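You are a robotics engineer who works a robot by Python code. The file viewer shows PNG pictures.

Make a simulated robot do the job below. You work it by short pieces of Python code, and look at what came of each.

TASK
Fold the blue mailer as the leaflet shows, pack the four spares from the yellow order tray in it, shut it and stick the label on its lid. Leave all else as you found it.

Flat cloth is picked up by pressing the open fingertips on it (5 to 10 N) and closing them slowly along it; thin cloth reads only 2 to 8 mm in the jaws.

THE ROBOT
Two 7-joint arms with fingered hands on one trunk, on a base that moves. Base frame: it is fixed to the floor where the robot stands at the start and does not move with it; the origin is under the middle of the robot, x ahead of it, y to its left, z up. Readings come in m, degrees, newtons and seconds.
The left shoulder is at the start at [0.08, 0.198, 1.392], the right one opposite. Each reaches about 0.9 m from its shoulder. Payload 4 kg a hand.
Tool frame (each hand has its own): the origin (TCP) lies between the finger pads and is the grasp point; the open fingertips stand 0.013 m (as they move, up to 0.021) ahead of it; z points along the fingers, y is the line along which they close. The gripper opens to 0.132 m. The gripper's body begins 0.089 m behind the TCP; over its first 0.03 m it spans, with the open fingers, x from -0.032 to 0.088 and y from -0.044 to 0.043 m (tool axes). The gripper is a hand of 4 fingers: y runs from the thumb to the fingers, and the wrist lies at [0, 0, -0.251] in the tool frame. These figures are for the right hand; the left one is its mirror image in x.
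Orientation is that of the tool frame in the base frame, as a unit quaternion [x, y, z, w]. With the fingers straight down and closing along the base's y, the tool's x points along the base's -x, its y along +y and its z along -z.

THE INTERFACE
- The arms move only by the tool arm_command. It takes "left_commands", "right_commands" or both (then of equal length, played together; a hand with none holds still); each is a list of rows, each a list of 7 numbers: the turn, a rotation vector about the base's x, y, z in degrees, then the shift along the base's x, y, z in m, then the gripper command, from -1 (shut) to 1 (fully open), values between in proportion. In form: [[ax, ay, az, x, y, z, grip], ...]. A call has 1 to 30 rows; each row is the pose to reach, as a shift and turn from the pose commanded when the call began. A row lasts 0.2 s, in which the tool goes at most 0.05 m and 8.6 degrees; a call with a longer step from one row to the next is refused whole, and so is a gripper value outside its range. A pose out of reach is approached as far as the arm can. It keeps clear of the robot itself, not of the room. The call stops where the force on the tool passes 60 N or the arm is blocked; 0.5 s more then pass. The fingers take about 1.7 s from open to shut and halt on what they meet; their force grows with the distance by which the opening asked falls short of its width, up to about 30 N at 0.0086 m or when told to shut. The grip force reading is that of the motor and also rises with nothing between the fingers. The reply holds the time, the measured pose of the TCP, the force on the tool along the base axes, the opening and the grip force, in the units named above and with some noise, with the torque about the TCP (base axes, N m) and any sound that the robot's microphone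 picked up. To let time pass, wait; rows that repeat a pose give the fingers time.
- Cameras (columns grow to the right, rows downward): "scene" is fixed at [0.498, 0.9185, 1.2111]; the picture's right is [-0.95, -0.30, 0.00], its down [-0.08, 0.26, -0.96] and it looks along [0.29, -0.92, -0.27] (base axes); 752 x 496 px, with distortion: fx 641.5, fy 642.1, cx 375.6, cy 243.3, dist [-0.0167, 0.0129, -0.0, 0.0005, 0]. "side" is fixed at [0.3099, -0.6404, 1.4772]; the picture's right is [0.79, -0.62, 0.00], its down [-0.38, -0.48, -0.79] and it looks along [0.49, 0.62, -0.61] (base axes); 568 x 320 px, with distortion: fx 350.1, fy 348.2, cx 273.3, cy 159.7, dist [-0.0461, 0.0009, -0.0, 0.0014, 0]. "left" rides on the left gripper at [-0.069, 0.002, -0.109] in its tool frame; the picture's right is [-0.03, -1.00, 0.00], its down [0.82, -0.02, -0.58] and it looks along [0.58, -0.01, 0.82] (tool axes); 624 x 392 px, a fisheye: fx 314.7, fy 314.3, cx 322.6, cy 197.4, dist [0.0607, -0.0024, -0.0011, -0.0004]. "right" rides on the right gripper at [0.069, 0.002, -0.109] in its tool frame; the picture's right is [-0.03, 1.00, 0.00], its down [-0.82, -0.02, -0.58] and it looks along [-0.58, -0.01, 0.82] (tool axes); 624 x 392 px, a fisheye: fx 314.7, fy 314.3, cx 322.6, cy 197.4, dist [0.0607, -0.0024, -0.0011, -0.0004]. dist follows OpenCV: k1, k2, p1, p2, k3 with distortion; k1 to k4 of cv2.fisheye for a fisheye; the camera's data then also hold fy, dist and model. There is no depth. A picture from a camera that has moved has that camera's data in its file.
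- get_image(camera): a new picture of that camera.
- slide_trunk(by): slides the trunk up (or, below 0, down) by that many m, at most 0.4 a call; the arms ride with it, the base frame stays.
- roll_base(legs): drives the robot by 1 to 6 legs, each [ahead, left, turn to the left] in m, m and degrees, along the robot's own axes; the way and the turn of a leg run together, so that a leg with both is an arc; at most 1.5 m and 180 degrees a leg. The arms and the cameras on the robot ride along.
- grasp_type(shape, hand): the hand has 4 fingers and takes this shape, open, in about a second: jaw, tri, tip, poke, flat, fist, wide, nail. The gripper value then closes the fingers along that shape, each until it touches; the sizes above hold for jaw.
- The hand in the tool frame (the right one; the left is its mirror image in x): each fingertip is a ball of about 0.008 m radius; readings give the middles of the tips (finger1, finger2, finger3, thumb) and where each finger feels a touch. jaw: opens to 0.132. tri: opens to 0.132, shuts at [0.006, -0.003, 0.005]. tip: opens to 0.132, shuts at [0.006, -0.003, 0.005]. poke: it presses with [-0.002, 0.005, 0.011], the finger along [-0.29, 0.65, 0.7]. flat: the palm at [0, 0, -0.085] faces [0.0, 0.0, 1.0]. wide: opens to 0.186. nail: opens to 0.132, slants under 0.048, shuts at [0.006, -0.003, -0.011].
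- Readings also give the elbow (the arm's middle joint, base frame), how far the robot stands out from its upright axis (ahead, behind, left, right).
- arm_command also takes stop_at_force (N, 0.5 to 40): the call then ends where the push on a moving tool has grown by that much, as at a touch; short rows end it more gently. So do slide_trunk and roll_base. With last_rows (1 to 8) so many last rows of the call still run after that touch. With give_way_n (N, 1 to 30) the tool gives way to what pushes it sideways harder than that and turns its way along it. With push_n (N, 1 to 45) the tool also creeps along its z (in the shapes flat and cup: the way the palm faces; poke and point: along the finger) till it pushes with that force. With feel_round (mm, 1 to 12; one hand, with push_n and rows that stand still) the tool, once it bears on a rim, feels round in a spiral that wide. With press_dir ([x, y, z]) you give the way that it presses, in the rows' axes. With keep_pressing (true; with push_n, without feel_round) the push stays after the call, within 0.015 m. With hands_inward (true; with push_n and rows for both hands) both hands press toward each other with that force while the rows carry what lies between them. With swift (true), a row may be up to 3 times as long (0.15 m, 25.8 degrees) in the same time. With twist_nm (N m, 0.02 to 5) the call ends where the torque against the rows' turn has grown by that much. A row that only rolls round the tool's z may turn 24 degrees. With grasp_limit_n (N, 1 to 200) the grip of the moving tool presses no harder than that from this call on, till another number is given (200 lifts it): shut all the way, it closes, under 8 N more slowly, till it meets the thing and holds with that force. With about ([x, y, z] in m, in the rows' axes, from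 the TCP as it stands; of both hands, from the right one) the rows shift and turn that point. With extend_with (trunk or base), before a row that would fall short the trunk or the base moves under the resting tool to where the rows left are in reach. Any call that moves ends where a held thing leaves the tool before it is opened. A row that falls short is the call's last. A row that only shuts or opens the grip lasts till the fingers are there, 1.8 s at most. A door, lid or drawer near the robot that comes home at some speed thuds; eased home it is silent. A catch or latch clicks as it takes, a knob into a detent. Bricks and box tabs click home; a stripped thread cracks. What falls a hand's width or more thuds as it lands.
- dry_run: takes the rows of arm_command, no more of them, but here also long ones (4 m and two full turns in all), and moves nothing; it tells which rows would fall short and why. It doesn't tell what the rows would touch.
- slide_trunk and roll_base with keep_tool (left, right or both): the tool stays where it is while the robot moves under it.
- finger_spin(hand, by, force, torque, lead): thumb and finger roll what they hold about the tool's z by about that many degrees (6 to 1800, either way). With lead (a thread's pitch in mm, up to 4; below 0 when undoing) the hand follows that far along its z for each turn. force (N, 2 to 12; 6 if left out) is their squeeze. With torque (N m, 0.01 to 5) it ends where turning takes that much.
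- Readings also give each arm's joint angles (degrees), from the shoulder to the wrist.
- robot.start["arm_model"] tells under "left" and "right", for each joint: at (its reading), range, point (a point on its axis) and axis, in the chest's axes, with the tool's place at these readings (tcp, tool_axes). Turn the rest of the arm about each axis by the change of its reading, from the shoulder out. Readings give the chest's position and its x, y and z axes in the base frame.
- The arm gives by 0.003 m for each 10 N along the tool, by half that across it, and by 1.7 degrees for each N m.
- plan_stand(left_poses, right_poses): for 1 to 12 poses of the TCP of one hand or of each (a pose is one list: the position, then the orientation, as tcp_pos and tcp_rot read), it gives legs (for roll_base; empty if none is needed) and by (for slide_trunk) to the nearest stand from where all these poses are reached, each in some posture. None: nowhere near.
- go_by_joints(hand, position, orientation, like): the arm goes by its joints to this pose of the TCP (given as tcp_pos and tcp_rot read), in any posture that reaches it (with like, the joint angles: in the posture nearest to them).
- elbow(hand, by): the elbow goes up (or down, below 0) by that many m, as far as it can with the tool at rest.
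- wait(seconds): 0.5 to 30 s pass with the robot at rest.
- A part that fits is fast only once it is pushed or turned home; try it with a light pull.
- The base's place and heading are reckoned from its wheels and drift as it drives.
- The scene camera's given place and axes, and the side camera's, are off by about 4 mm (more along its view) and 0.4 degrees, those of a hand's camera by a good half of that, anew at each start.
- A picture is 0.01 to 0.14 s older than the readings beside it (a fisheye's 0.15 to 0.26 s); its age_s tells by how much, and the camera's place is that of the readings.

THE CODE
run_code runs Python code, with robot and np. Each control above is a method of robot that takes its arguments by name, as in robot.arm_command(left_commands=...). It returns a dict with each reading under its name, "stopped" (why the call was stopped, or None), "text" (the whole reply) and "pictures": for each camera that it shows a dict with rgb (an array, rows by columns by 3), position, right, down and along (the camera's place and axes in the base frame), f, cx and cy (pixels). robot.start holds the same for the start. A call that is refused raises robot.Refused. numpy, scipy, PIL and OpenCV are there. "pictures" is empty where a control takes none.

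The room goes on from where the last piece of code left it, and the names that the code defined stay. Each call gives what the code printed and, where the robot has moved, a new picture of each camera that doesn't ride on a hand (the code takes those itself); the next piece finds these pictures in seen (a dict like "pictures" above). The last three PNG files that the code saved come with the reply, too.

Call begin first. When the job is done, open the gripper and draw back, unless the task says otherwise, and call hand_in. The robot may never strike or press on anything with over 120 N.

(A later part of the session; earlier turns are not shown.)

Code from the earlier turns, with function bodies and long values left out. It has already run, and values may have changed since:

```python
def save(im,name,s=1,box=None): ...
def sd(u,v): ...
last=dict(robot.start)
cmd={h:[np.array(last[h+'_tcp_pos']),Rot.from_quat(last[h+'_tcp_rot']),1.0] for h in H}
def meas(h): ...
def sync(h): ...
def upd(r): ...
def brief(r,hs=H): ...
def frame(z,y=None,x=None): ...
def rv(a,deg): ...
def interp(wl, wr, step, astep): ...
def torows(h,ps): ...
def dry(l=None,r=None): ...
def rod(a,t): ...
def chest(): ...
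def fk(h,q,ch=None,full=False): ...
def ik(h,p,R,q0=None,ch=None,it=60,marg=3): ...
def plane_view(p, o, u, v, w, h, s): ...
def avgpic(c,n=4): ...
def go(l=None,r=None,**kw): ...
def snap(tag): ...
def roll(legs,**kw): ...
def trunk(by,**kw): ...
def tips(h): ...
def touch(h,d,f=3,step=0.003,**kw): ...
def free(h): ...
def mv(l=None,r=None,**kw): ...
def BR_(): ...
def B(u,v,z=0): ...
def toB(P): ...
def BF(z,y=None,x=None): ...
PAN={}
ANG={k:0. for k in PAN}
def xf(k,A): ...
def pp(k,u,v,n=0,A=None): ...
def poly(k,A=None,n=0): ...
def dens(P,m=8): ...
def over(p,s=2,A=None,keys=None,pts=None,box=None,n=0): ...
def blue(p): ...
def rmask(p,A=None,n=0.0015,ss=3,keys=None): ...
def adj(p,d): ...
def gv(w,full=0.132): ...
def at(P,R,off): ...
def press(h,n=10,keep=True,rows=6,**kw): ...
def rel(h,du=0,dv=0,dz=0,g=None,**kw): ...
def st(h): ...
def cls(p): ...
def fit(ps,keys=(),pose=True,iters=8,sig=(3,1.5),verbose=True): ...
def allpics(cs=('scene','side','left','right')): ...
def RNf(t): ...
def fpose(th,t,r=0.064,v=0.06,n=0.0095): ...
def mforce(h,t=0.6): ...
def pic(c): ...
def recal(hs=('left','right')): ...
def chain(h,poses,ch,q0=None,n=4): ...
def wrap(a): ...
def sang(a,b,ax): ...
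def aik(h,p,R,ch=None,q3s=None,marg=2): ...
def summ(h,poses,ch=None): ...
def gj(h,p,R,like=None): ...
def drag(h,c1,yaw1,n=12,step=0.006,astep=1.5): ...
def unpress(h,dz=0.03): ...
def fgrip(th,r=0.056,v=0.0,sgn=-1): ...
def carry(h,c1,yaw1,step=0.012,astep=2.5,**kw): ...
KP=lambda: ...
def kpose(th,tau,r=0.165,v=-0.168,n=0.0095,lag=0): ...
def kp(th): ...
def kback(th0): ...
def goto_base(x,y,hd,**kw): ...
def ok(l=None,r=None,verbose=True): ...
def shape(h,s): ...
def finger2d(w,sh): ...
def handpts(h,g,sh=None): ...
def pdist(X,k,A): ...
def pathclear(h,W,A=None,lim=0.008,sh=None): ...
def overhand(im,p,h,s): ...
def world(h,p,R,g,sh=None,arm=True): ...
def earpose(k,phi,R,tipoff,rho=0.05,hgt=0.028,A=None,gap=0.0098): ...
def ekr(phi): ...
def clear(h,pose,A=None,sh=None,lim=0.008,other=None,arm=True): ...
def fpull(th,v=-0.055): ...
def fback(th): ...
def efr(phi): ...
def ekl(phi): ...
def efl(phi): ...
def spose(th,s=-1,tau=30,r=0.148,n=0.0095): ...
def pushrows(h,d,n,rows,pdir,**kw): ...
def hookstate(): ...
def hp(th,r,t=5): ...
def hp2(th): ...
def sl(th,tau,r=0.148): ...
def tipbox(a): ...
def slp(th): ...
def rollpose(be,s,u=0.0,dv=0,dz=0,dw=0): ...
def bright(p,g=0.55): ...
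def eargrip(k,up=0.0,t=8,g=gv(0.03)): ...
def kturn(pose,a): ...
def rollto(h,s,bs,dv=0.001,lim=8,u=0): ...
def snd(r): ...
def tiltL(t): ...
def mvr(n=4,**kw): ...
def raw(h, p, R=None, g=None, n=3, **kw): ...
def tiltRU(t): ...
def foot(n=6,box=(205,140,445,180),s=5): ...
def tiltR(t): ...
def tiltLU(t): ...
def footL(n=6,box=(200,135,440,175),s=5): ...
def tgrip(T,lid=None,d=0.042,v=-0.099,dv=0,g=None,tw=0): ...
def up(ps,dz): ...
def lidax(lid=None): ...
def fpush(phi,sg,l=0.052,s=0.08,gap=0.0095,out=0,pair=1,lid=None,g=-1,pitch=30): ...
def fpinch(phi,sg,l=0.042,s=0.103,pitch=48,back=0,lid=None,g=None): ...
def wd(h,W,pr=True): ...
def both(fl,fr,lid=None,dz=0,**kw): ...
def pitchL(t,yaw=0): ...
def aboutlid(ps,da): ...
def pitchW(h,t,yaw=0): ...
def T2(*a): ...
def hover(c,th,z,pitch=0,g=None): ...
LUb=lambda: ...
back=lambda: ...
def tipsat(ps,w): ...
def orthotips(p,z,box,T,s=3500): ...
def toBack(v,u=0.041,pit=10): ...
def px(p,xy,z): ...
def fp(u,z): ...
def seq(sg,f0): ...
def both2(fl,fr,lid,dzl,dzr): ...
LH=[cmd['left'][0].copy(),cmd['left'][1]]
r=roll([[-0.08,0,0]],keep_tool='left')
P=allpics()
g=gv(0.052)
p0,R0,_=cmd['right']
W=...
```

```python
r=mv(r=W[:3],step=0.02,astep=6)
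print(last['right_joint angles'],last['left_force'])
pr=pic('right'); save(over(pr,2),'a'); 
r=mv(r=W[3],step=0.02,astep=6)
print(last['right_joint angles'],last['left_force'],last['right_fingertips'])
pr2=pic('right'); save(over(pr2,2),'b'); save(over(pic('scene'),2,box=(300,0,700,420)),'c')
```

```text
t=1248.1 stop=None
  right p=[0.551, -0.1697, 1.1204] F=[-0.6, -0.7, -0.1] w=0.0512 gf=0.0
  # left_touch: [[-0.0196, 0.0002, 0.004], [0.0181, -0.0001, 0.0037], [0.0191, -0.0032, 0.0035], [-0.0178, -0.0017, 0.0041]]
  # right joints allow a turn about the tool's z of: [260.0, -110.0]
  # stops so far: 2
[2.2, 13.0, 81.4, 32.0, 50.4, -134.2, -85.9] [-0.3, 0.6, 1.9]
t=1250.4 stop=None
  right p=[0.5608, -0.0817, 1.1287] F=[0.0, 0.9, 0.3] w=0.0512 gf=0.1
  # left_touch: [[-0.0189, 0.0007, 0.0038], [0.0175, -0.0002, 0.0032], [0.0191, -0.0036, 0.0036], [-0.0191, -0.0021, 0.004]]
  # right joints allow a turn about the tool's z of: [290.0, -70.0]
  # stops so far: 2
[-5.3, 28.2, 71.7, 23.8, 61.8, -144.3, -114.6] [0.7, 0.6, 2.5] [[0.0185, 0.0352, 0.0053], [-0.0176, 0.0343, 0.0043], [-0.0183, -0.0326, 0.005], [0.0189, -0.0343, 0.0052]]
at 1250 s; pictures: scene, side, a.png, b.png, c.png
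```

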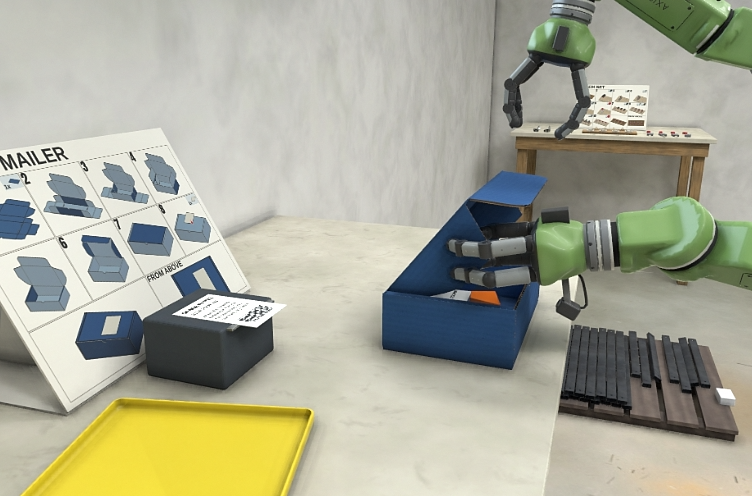

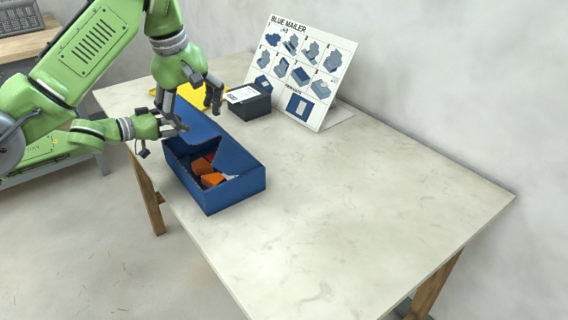

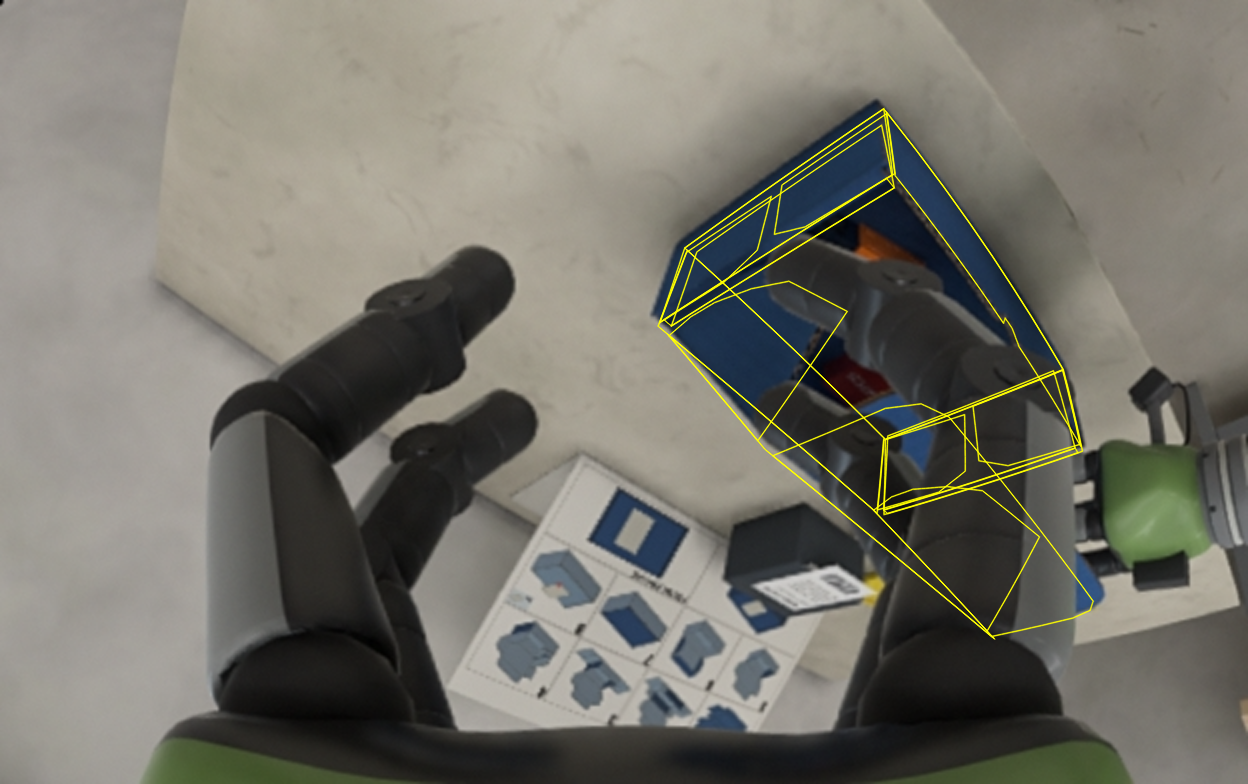

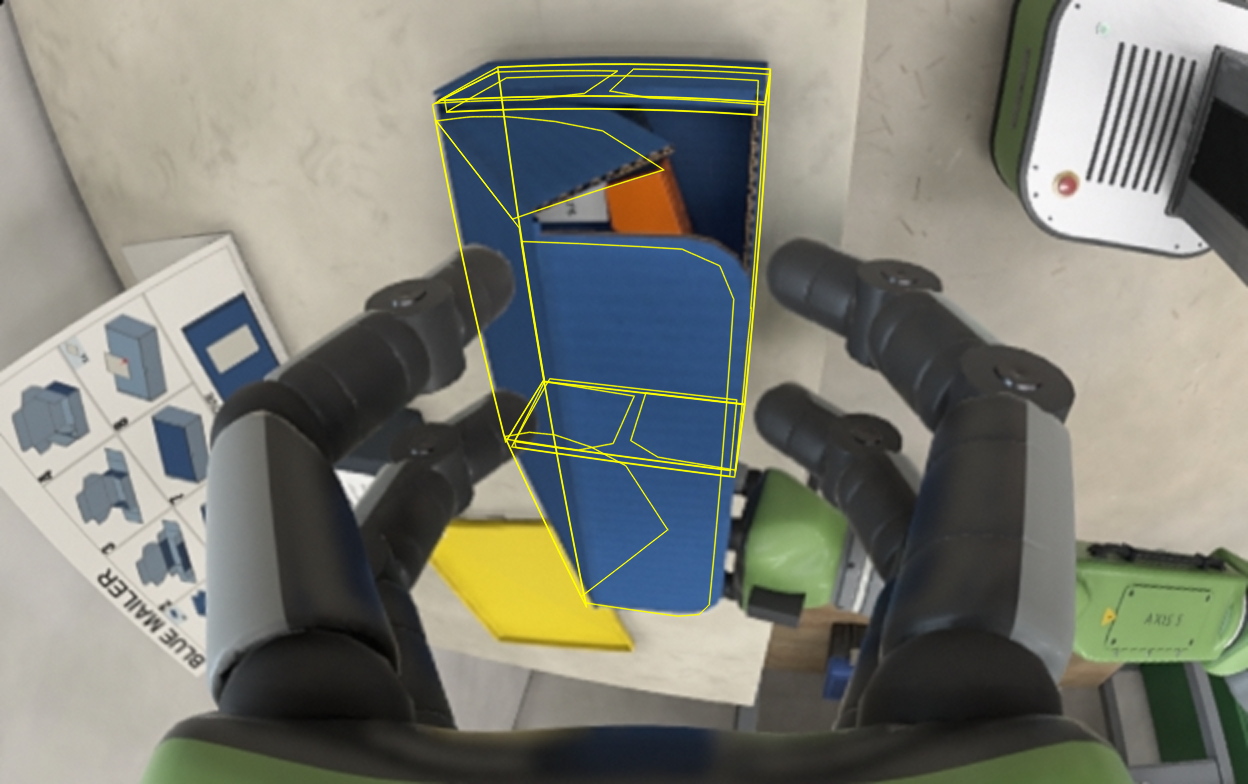

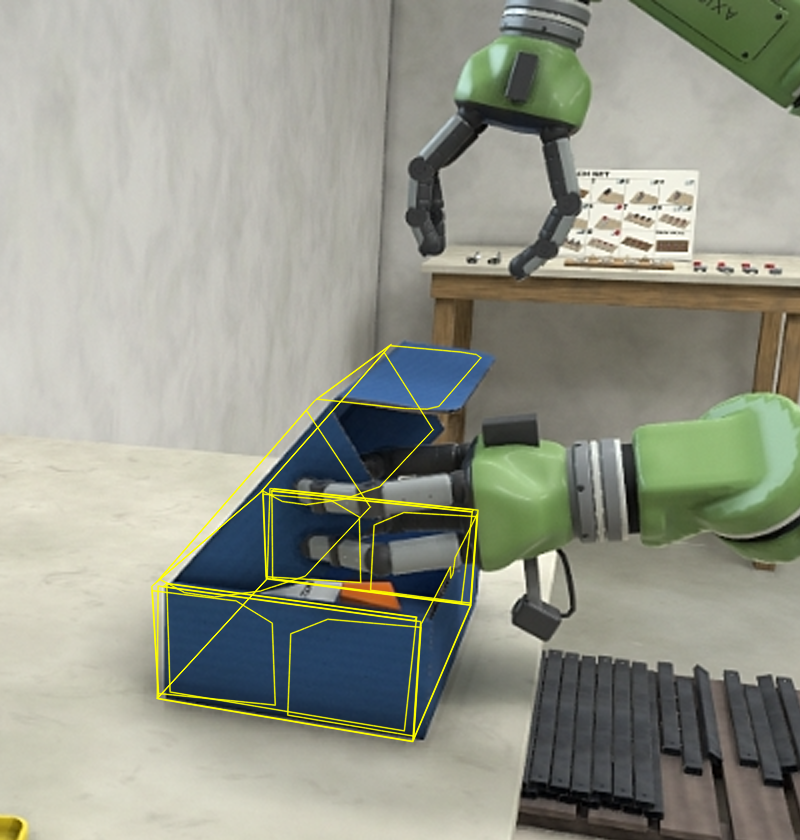

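```python
print([j['range'] for j in robot.start['arm_model']['right']['joints']] if 'joints' in robot.start['arm_model']['right'] else robot.start['arm_model']['right'])
r=roll([[0.05,0,0]],keep_tool='left'); cmd['left'][2]=-1; cmd['right'][2]=gv(0.052)
pr3=pic('right')
fit([pr,pr2,pr3],['K','lid','T','fR'],pose=True)
save(over(pr3,2),'a'); save(over(pr2,2),'b')
print(last['left_joint angles'],last['right_joint angles'])
```

```text
{'at': [18.41, -41.6, 69.99, 87.58, 112.59, 156.5, 4.19], 'range': [[-107.0, 107.0], [-66.0, 124.0], [-26.0, 95.0], [2.0, 147.0], [-164.0, 164.0], [-164.0, 164.0], [-172.0, 172.0]], 'point': [[0.0784, -0.197, 0.1003], [0.0785, -0.197, 0.0003], [-0.0271, -0.1618, -0.1254], [0.0788, -0.1971, -0.2559], [0.1771, -0.2298, -0.2454], [0.354, -0.2887, -0.1544], [0.3541, -0.2887, -0.2244]], 'axis': [[0.0011, -0.0004, -1.0], [-0.3158, -0.9488, 0.0], [-0.3158, -0.9488, 0.0], [-0.3158, -0.9488, 0.0], [0.8526, -0.2837, 0.4389], [0.8644, 0.0629, -0.4989], [0.0016, -0.0003, -1.0]], 'slides': [False, False, False, False, False, False, False], 'tcp': [0.3544, -0.2888, -0.4057], 'tool_axes': [[-1.0, 0.0001, -0.0015], [0.0001, 1.0, -0.0003], [0.0016, -0.0003, -1.0]]}
t=1251.9 stop=None
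  left p=[0.6331, 0.152, 0.9849] F=[-2.8, 1.2, 3.1] w=0.0021 gf=22.2
  right p=[0.6102, -0.0828, 1.1295] F=[0.8, -0.1, 0.0] w=0.0512 gf=0.1
  # left_touch: [[-0.0178, 0.0006, 0.0036], [0.0181, 0.0002, 0.0043], [0.0189, -0.0029, 0.0042], [-0.0185, -0.0017, 0.0039]]
  # stops so far: 2
[-0.0305, 0.0712, -2.2] [-0.0258, 0.0701, 1.3203]
fit {'x': 0.6362, 'y': 0.0346, 'yaw': -3.2145, 'K': 88.8207, 'lid': 39.9067, 'T': 52.7193, 'fR': 92.0} cost 901.2
[-16.4, -19.9, 40.1, 78.6, -37.1, -30.0, -34.5] [-5.3, 28.1, 71.7, 23.9, 61.8, -144.3, -114.6]
at 1252 s; pictures: scene, side, a.png, b.png
```

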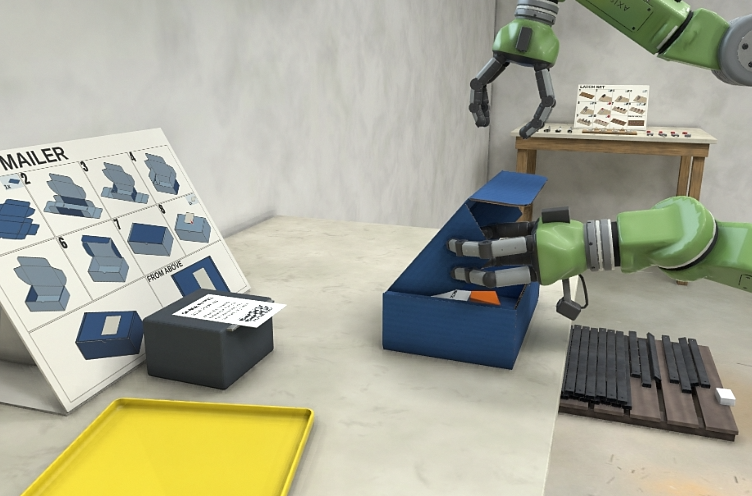

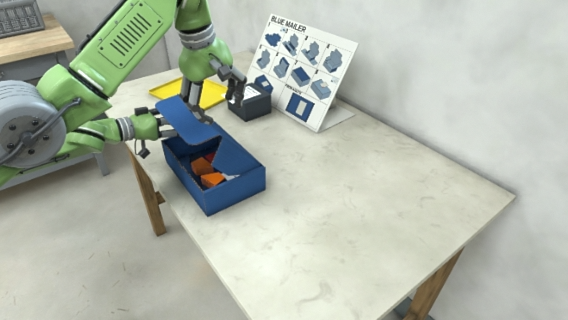

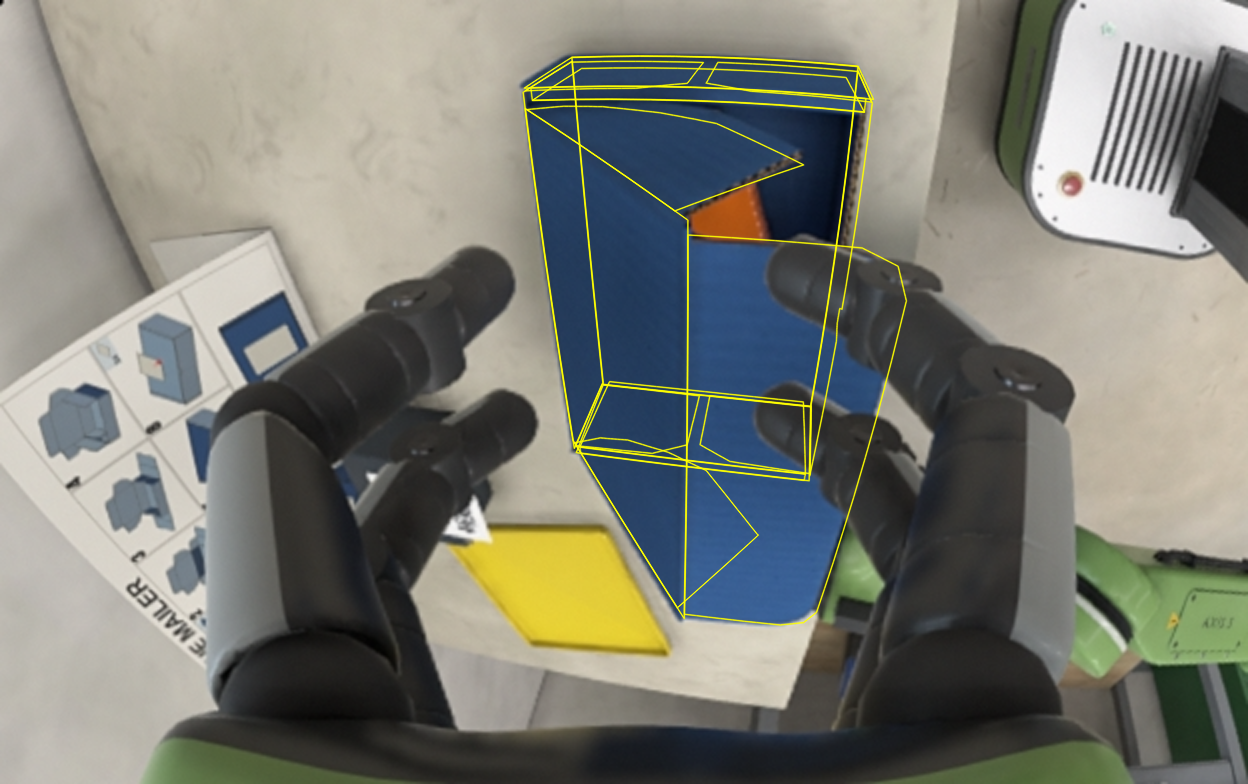

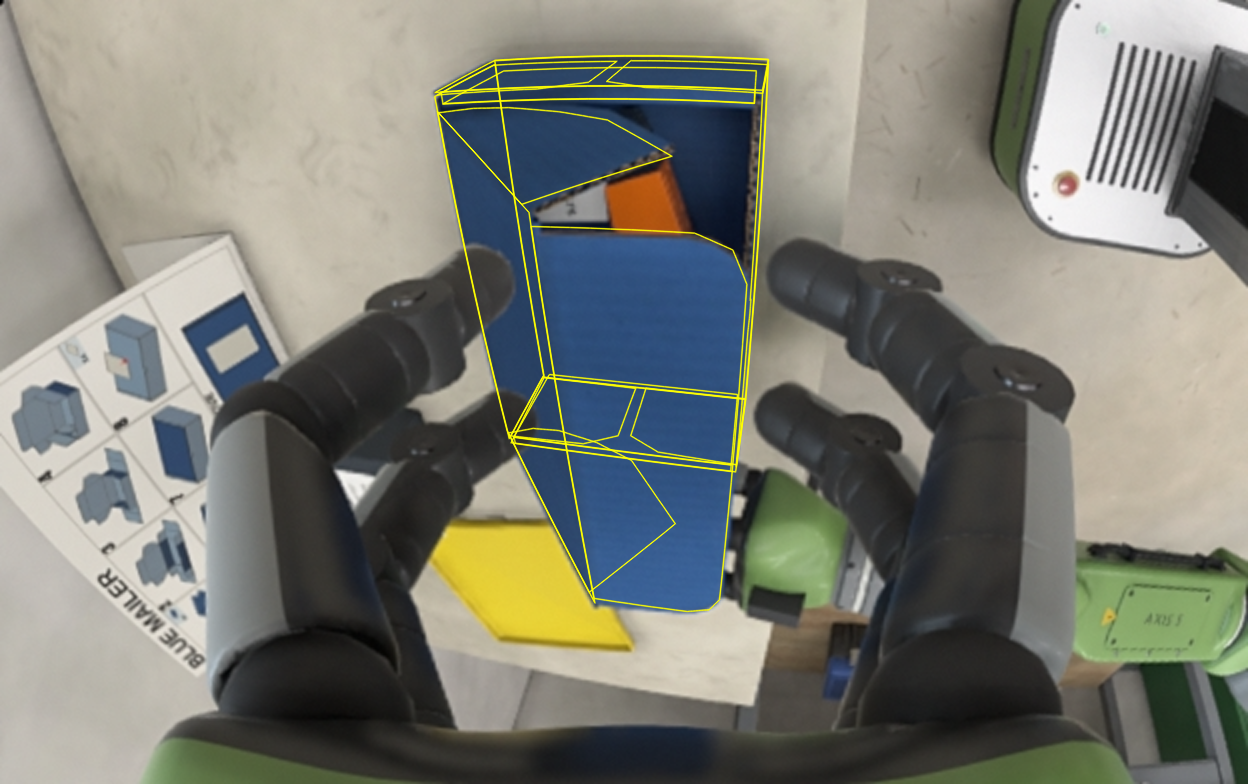

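```python
def strad(lid,T,b=0.045,D=0.068,v=-0.03,off=0.0095,g=None):
    A={**ANG,'lid':lid,'T':T}
    Cf=pp('T',0.322+b,v,-off,A); o=pp('lid',0.322,v,-off,A); e=pp('lid',-0.678,v,-off,A)-o
    d=o-Cf; bb=d@e; a=-bb+np.sqrt(bb*bb-(d@d-D*D)); Cr=o+e*a
    y=(Cf-Cr)/D; V=BR_().apply([0,1,0]); x=-V; z=np.cross(x,y)
    return ((Cf+Cr)/2-z*0.005,frame(z,y=y),g),a
for T in (70,90,100,106,110):
    ps,a=strad(ANG['lid'],T); print(T,round(a,4),np.round(toB(ps[0]),4),np.round(BR_().inv().apply(ps[1].apply([0,0,1])),2))
for T in (55,60,65,70,75,80,90):
    print(T,clear('left',(*meas('left'),-1),{**ANG,'T':T},None,0.02))
print(np.round(toB(pp('lid',0.16,0,0)),4),np.round(toB(pp('lid',0.322,0,0)),4),np.round(toB(pp('lid',0.322,0,0.01)),4), np.round(toB(pp('F',-0.16,0,0)),4))
for T in (100,103,106,110):
    for lid in np.arange(55,80,0.25):
        q=toB(pp('T',0.392,0,0,{**ANG,'lid':lid,'T':T}))
        if q[2]<0.077: print(T,lid,np.round(q,4)); break
print(PAN['F'], PAN['T'])
```

```text
70 0.0233 [-0.0276 -0.03    0.2005] [-0.1 -0.  -1. ]
90 0.0312 [-0.0235 -0.03    0.1898] [ 0.03  0.   -1.  ]
100 0.0378 [-0.0195 -0.03    0.1838] [ 0.06 -0.   -1.  ]
106 0.0427 [-0.0164 -0.03    0.18  ] [ 0.06 -0.   -1.  ]
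110 0.0464 [-0.014  -0.03    0.1775] [ 0.05  0.   -1.  ]
55 {'tip+1/lid': 12, 'dist+1/lid': 15, 'tip-1/lid': 15, 'body/T': 14, 'box/T': 19, 'tip+1/fL': -4, 'dist+1/fL': 3, 'mid+1/fL': 13, 'tip-1/fL': -1, 'dist-1/fL': 5, 'mid-1/fL': 15}
60 {'tip+1/lid': 12, 'dist+1/lid': 15, 'tip-1/lid': 15, 'prox+1/T': 15, 'body/T': 10, 'box/T': 18, 'tip+1/fL': -4, 'dist+1/fL': 3, 'mid+1/fL': 13, 'tip-1/fL': -1, 'dist-1/fL': 5, 'mid-1/fL': 15}
65 {'tip+1/lid': 12, 'dist+1/lid': 15, 'tip-1/lid': 15, 'prox+1/T': 9, 'body/T': 7, 'box/T': 19, 'tip+1/fL': -4, 'dist+1/fL': 3, 'mid+1/fL': 13, 'tip-1/fL': -1, 'dist-1/fL': 5, 'mid-1/fL': 15}
70 {'tip+1/lid': 12, 'dist+1/lid': 15, 'tip-1/lid': 15, 'prox+1/T': 4, 'body/T': 7, 'tip+1/fL': -4, 'dist+1/fL': 3, 'mid+1/fL': 13, 'tip-1/fL': -1, 'dist-1/fL': 5, 'mid-1/fL': 15}
75 {'tip+1/lid': 12, 'dist+1/lid': 15, 'tip-1/lid': 15, 'mid+1/T': 18, 'prox+1/T': -2, 'body/T': 9, 'tip+1/fL': -4, 'dist+1/fL': 3, 'mid+1/fL': 13, 'tip-1/fL': -1, 'dist-1/fL': 5, 'mid-1/fL': 15}
80 {'tip+1/lid': 12, 'dist+1/lid': 15, 'tip-1/lid': 15, 'mid+1/T': 14, 'prox+1/T': -5, 'body/T': 13, 'tip+1/fL': -4, 'dist+1/fL': 3, 'mid+1/fL': 13, 'tip-1/fL': -1, 'dist-1/fL': 5, 'mid-1/fL': 15}
90 {'tip+1/lid': 12, 'dist+1/lid': 15, 'tip-1/lid': 15, 'mid+1/T': 6, 'prox+1/T': -8, 'tip+1/fL': -4, 'dist+1/fL': 3, 'mid+1/fL': 13, 'tip-1/fL': -1, 'dist-1/fL': 5, 'mid-1/fL': 15}
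[ 0.0851 -0.      0.078 ] [-0.0163 -0.      0.2044] [-0.0241 -0.      0.1981] [-0.0835 -0.      0.078 ]
100 67.0 [-0.0799 -0.      0.0765]
103 66.75 [-0.0763 -0.      0.0764]
106 66.5 [-0.0727  0.      0.0764]
110 66.25 [-0.0678 -0.      0.0765]
('floor', (-0.0835, 0), (0, 1), [(-0.0835, -0.1255), (-0.0835, 0.1255), (-0.159, 0.1255), (-0.159, 0.011), (-0.149, 0.005), (-0.149, -0.005), (-0.159, -0.011), (-0.159, -0.1255)]) ('lid', (0.322, 0), (0, -1), [(0.322, -0.112), (0.322, 0.112), (0.375, 0.112), (0.387, 0.107), (0.392, 0.095), (0.392, -0.095), (0.387, -0.107), (0.375, -0.112)])
at 1252 s; pictures: none, as the robot has not moved
```

```python
g=gv(0.052)
ps,a=strad(ANG['lid'],68,g=g)
W=[up(ps,0.05),up(ps,0.02)]
wd('right',W+[ps]); print(ok(r=W+[ps]))
r=go(r=W,step=0.015,astep=4)
print(last['right_joint angles'])
F0=np.array(last['right_force'])
for dz in (0.012,0.006,0.0):
    r=mvr(r=up(ps,dz),step=0.003); print(dz,snd(r),last['right_force'],last['left_force'],[l for l in r['text'].split('\n') if 'right' in l and 'touch' in l])
pr3=pic('right'); ANG['T']=68
save(over(pr3,2),'a'); save(pic('scene'),'b',2,box=(300,0,700,420))
```

```text
right wrist horiz min 0.531 end 0.608, dist max 0.608, dz -0.02..0.05
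True
t=1254.2 stop=None
  right p=[0.6053, 0.0059, 1.0715] F=[-0.2, 0.5, 0.1] w=0.0512 gf=0.0
  # left_touch: [[-0.0179, 0.0017, 0.0044], [0.0181, 0.0012, 0.0042], [0.0182, -0.0027, 0.0044], [-0.019, -0.0011, 0.0041]]
  # right joints allow a turn about the tool's z of: [280.0, -80.0]
  # stops so far: 2
[-15.3, 56.2, 40.8, 7.2, 58.1, -143.0, -107.2]
0.012 [] [0.1, -0.6, 1.5] [0.0, 0.5, 0.8] ['right_touch: [[0.0177, 0.035, 0.0148], [-0.0195, 0.0346, 0.0148], -, -]']
0.006 [] [0.2, -0.5, 1.9] [-0.4, 0.5, 0.2] ['right_touch: [[0.0173, 0.0343, 0.0148], [-0.0192, 0.0339, 0.0142], -, -]']
0.0 [] [-0.6, 0.0, 2.1] [-0.8, -1.3, 0.4] ['right_touch: [[0.0195, 0.0347, 0.0148], [-0.0186, 0.034, 0.0151], -, -]']
at 1257 s; pictures: scene, side, a.png, b.png
```

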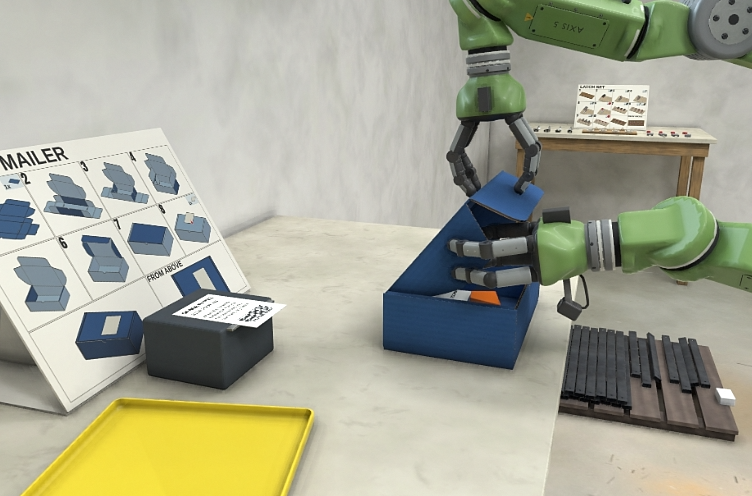

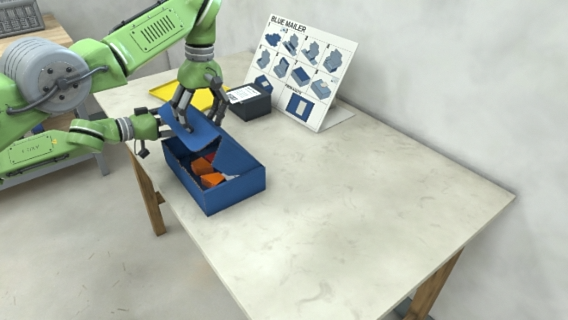

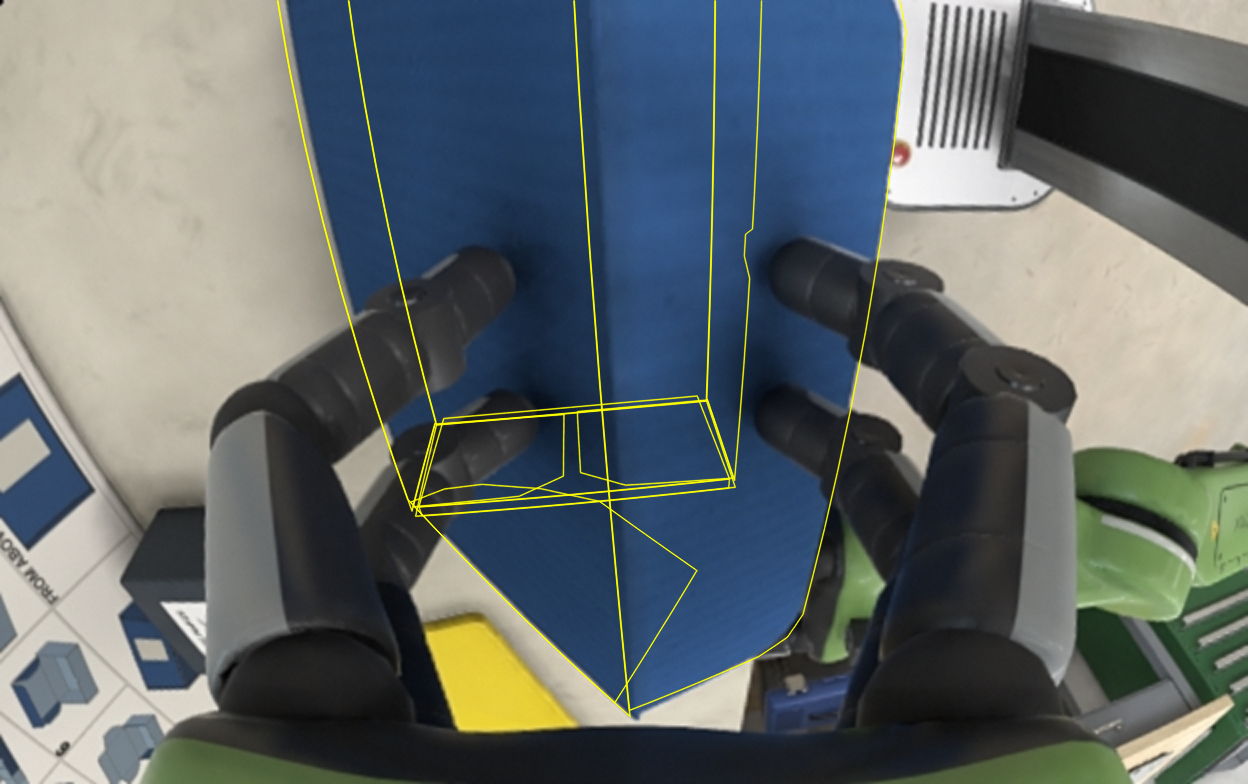

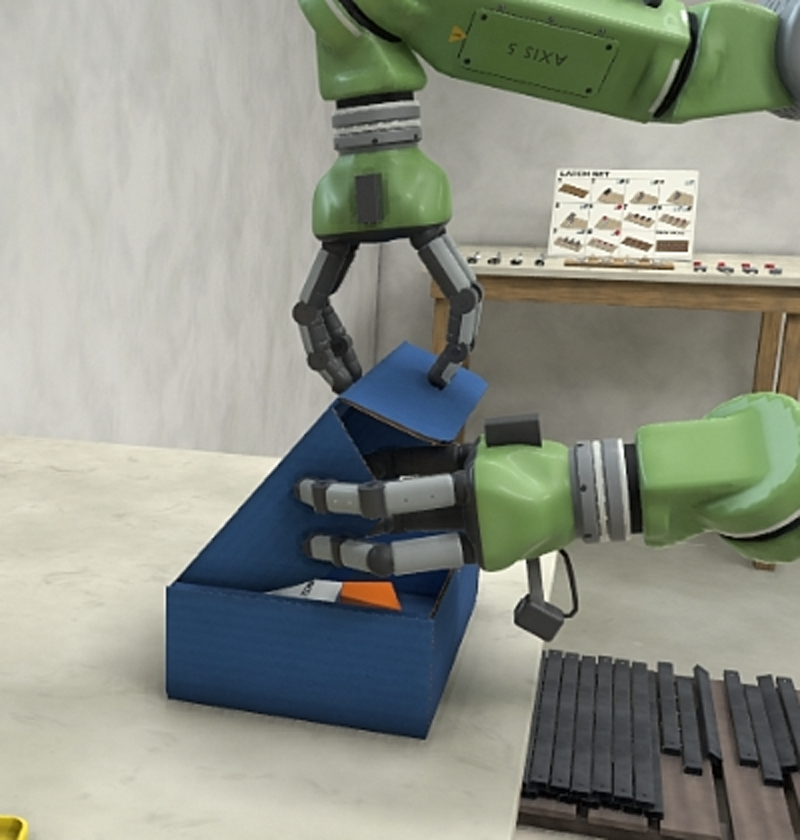

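```python
gl=gv(0.022)
r=raw('left',cmd['left'][0],g=gl,n=3,grasp_limit_n=200); sync('left'); cmd['left'][2]=gl
print(snd(r),last['left_force'],last['right_force'],last['left_grip_width'],[l for l in r['text'].split('\n') if 'touch' in l])
p0,R0,_=cmd['left']; U=BR_().apply([1,0,0]); V=BR_().apply([0,1,0])
WL=[(p0-0.025*U+[0,0,-0.006],R0,gl),(p0-0.058*U+[0,0,-0.012],R0,gl),(p0-0.058*U+0.04*V+[0,0,-0.012],R0,gl),(p0-0.03*U+0.10*V+[0,0,-0.005],R0,gl)]
wd('left',WL); pathclear('left',WL,lim=0.012); pathclear('left',WL[:2],lim=0.012); print(ok(l=WL))
for w in WL: print(clear('left',w,None,None,0.012))
save(pic('scene'),'b',2,box=(300,0,700,420)); save(pic('left'),'c',1.5)
```

```text
[] [0.1, -0.2, 0.5] [0.3, 0.3, 2.2] 0.0232 ['right_touch: [[0.0192, 0.0349, 0.0153], -, -, -]']
left wrist horiz min 0.278 end 0.301, dist max 0.444, dz -0.30..-0.29
left path of 13 {'prox+1/T': (10, 0), 'tip+1/fL': (-2, 5), 'tip-1/fL': (11, 0), 'dist+1/fL': (5, 6)}
left path of 5 {'prox+1/T': (10, 0), 'tip+1/fL': (5, 3), 'tip-1/fL': (11, 0), 'dist+1/fL': (11, 1)}
True
{'tip+1/fL': 6, 'dist+1/fL': 11}
{'tip+1/fL': 7}
{}
{}
at 1259 s; pictures: scene, side, b.png, c.png
```

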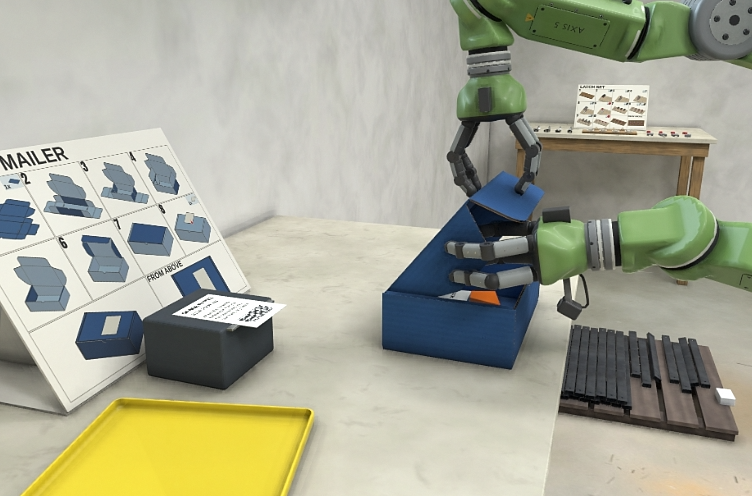

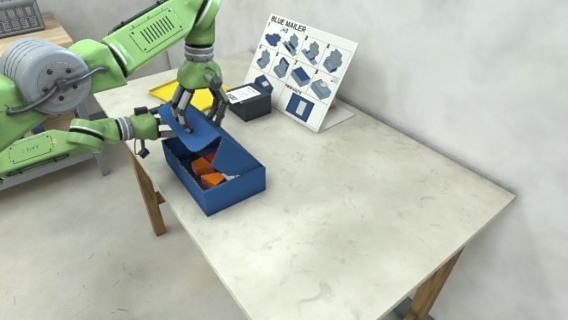

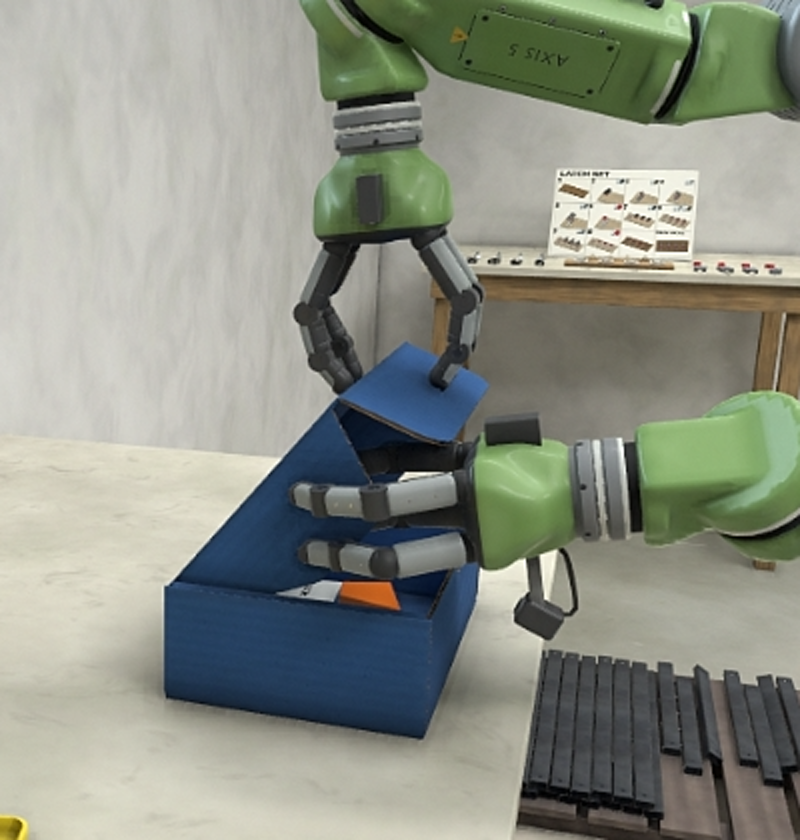

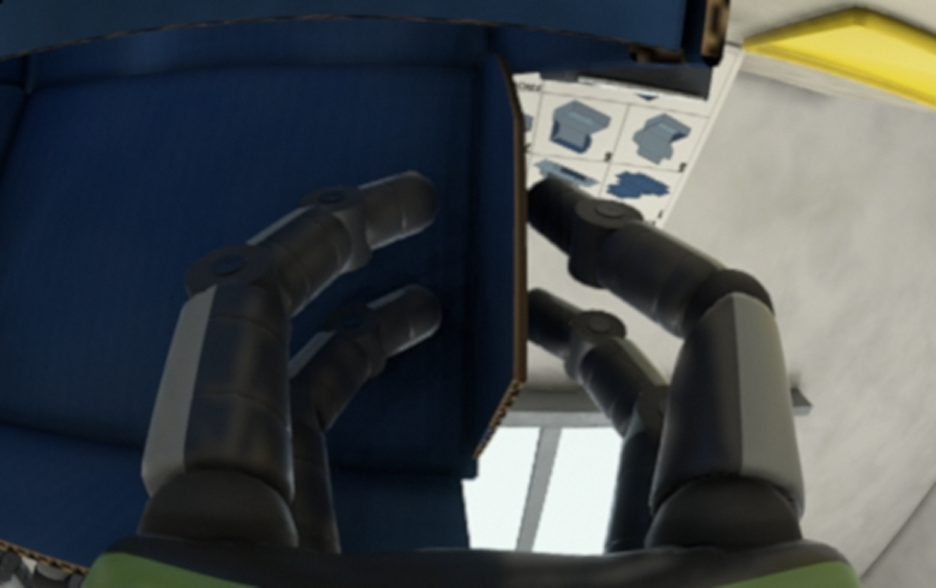

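```python
WL=[(p0+0.004*V-0.01*U+[0,0,-0.003],R0,gl),(p0+0.005*V-0.04*U+[0,0,-0.010],R0,gl),(p0+0.006*V-0.066*U+[0,0,-0.012],R0,gl),(p0-0.066*U+0.045*V+[0,0,-0.012],R0,gl),(p0-0.04*U+0.10*V+[0,0,-0.005],R0,gl)]
pathclear('left',WL,lim=0.012)
for w in WL:
    r=mv(l=w,step=0.008,quiet=True); print(snd(r),last['left_force'],last['right_force'],last['left_joint angles'])
    if r['stopped']: break
    if last['left_joint angles'][1]<-31:
        r=upd(robot.elbow(hand='left',by=-0.02)); print(last['left_joint angles'])
save(pic('scene'),'b',2,box=(300,0,700,420)); save(pic('left'),'c',1.5)
```

```text
left path of 14 {'prox+1/T': (10, 0), 'tip+1/fL': (0, 3), 'dist+1/fL': (6, 2)}
[] [-0.8, -1.0, -0.5] [-0.8, 0.0, 3.0] [-16.2, -21.5, 40.0, 80.0, -37.4, -29.6, -34.2]
[] [-0.6, 0.1, 0.0] [-2.1, -0.5, 2.1] [-17.5, -27.1, 39.3, 85.7, -40.0, -30.3, -31.1]
[] [0.9, -0.2, 0.2] [0.0, -0.3, 2.6] [-18.7, -31.1, 38.2, 90.1, -42.8, -30.8, -28.0]
[-18.7, -31.1, 38.2, 90.1, -42.8, -30.8, -28.0]
[] [-0.2, 1.1, -1.0] [-0.5, -0.4, 1.4] [-10.4, -35.6, 43.1, 88.2, -32.6, -22.7, -42.3]
[-10.5, -35.5, 43.0, 88.2, -32.7, -22.8, -42.2]
[] [-0.1, 0.6, -0.1] [-1.4, -0.4, 1.6] [1.2, -37.8, 55.7, 76.4, 1.5, -16.3, -80.2]
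[1.2, -37.7, 55.6, 76.3, 1.5, -16.2, -80.2]
at 1269 s; pictures: scene, side, b.png, c.png
```

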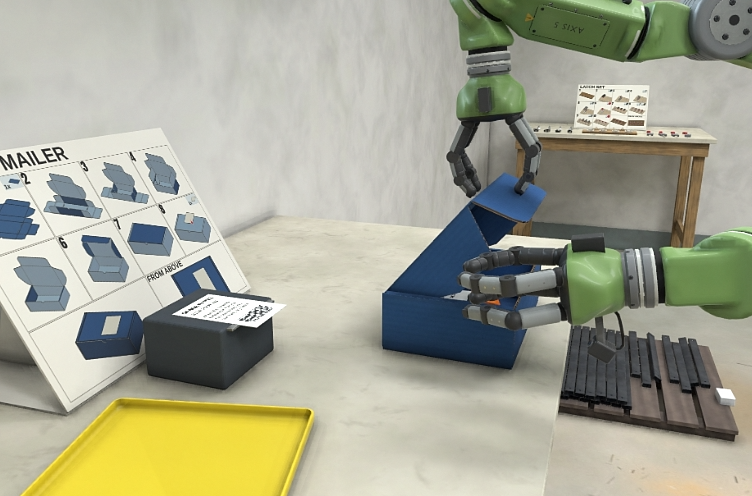

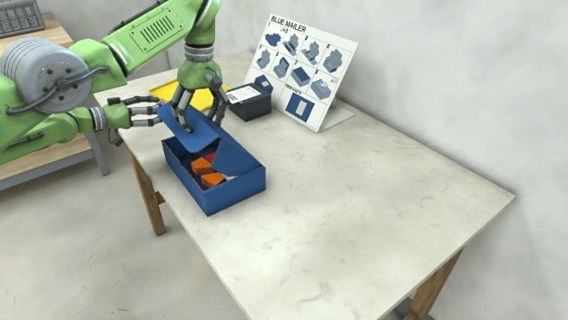

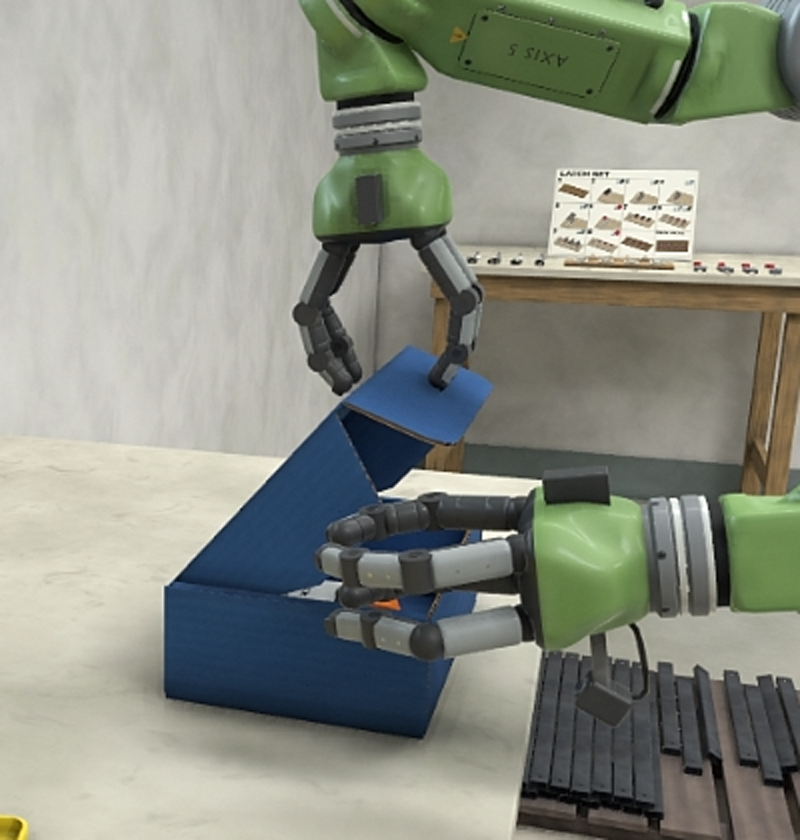

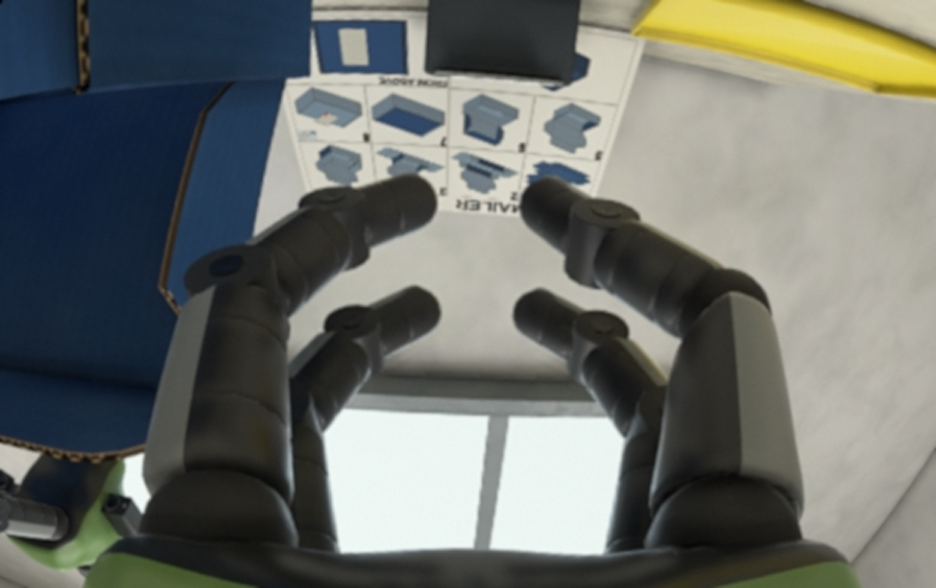

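```python
sync('left'); p0,R0,_=cmd['left']
Rt=tiltLU(42)
WL=[(np.array([0.60,0.27,1.0]),rv('y',35)*R0,gl),(np.array([0.585,0.27,1.0]),rv('z',-45)*rv('y',45)*R0,gl),(np.array([0.565,0.25,0.98]),Rt,gl)]
wd('left',WL); pathclear('left',WL,lim=0.02); print(ok(l=WL))
```

```text
left wrist horiz min 0.297 end 0.536, dist max 0.557, dz -0.26..-0.11
left path of 23 {}
True
at 1269 s; pictures: scene, side
```

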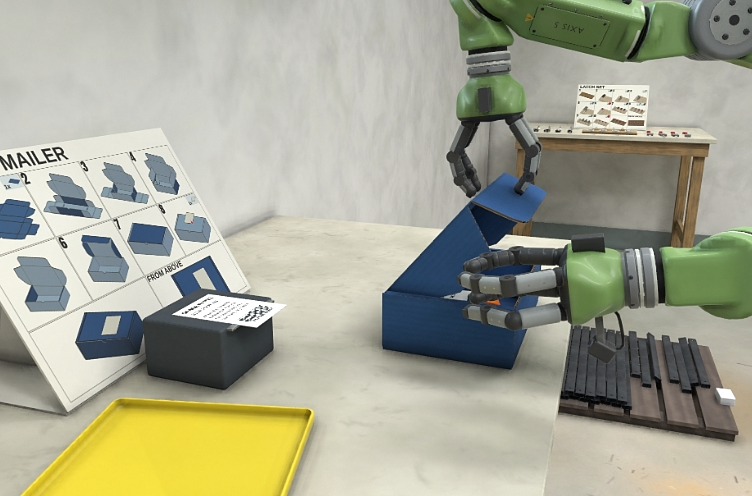

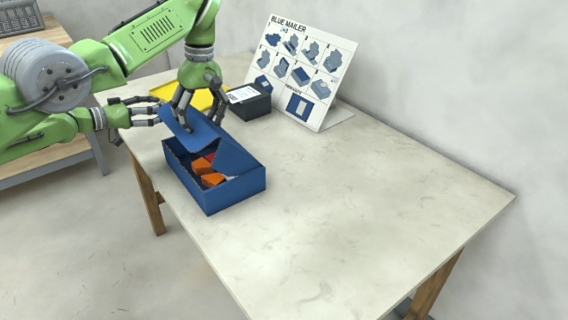

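```python
r=mv(l=WL,step=0.02,astep=5); print(last['left_joint angles'],last['right_force'])
if not r['stopped']:
    shape('left','wide'); print(last['left_fingertips'],last['left_grip_width'])
    RH=[cmd['right'][0].copy(),cmd['right'][1]]
    r=roll([[0.075,0,0]],keep_tool='right'); cmd['left'][2]=1; cmd['right'][2]=gv(0.052)
    print(meas('right')[0]-RH[0],last['right_joint angles'],last['left_joint angles'])
pl=pic('left'); save(over(pl,2),'a'); save(over(pic('right'),1.5),'b')
```

```text
t=1274.7 stop=None
  left p=[0.5666, 0.2506, 0.9794] F=[-0.2, 0.1, 0.2] w=0.0233 gf=0.1
  # right_touch: [[0.0184, 0.0349, 0.0139], [-0.0177, 0.0354, 0.015], -, -]
  # left joints allow a turn about the tool's z of: [60.0, -310.0]
  # stops so far: 2
[19.1, 20.6, 58.4, 18.1, 95.5, -139.6, -136.9] [0.4, -1.1, 2.1]
[[-0.0171, 0.0986, -0.0118], [0.0181, 0.1019, -0.012], [0.0186, -0.1, -0.0109], [-0.0184, -0.0975, -0.0097]] 0.1613
t=1278.2 stop=None
  left p=[0.642, 0.2479, 0.9804] F=[0.5, -0.5, 0.6] w=0.1851 gf=0.0
  right p=[0.6081, 0.0066, 1.0535] F=[-0.3, 0.4, 2.6] w=0.0516 gf=0.0
  # right_touch: [[0.0194, 0.0346, 0.0144], -, -, -]
  # stops so far: 2
[0.0424, 0.0701, -2.5] [0.0486, 0.0693, 1.3201]
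[0.0012 0.0004 0.002 ] [-17.4, 28.4, 75.8, 2.8, 63.5, -149.5, -99.8] [19.1, 20.7, 58.2, 18.2, 95.4, -139.4, -136.9]
at 1278 s; pictures: scene, side, a.png, b.png
```

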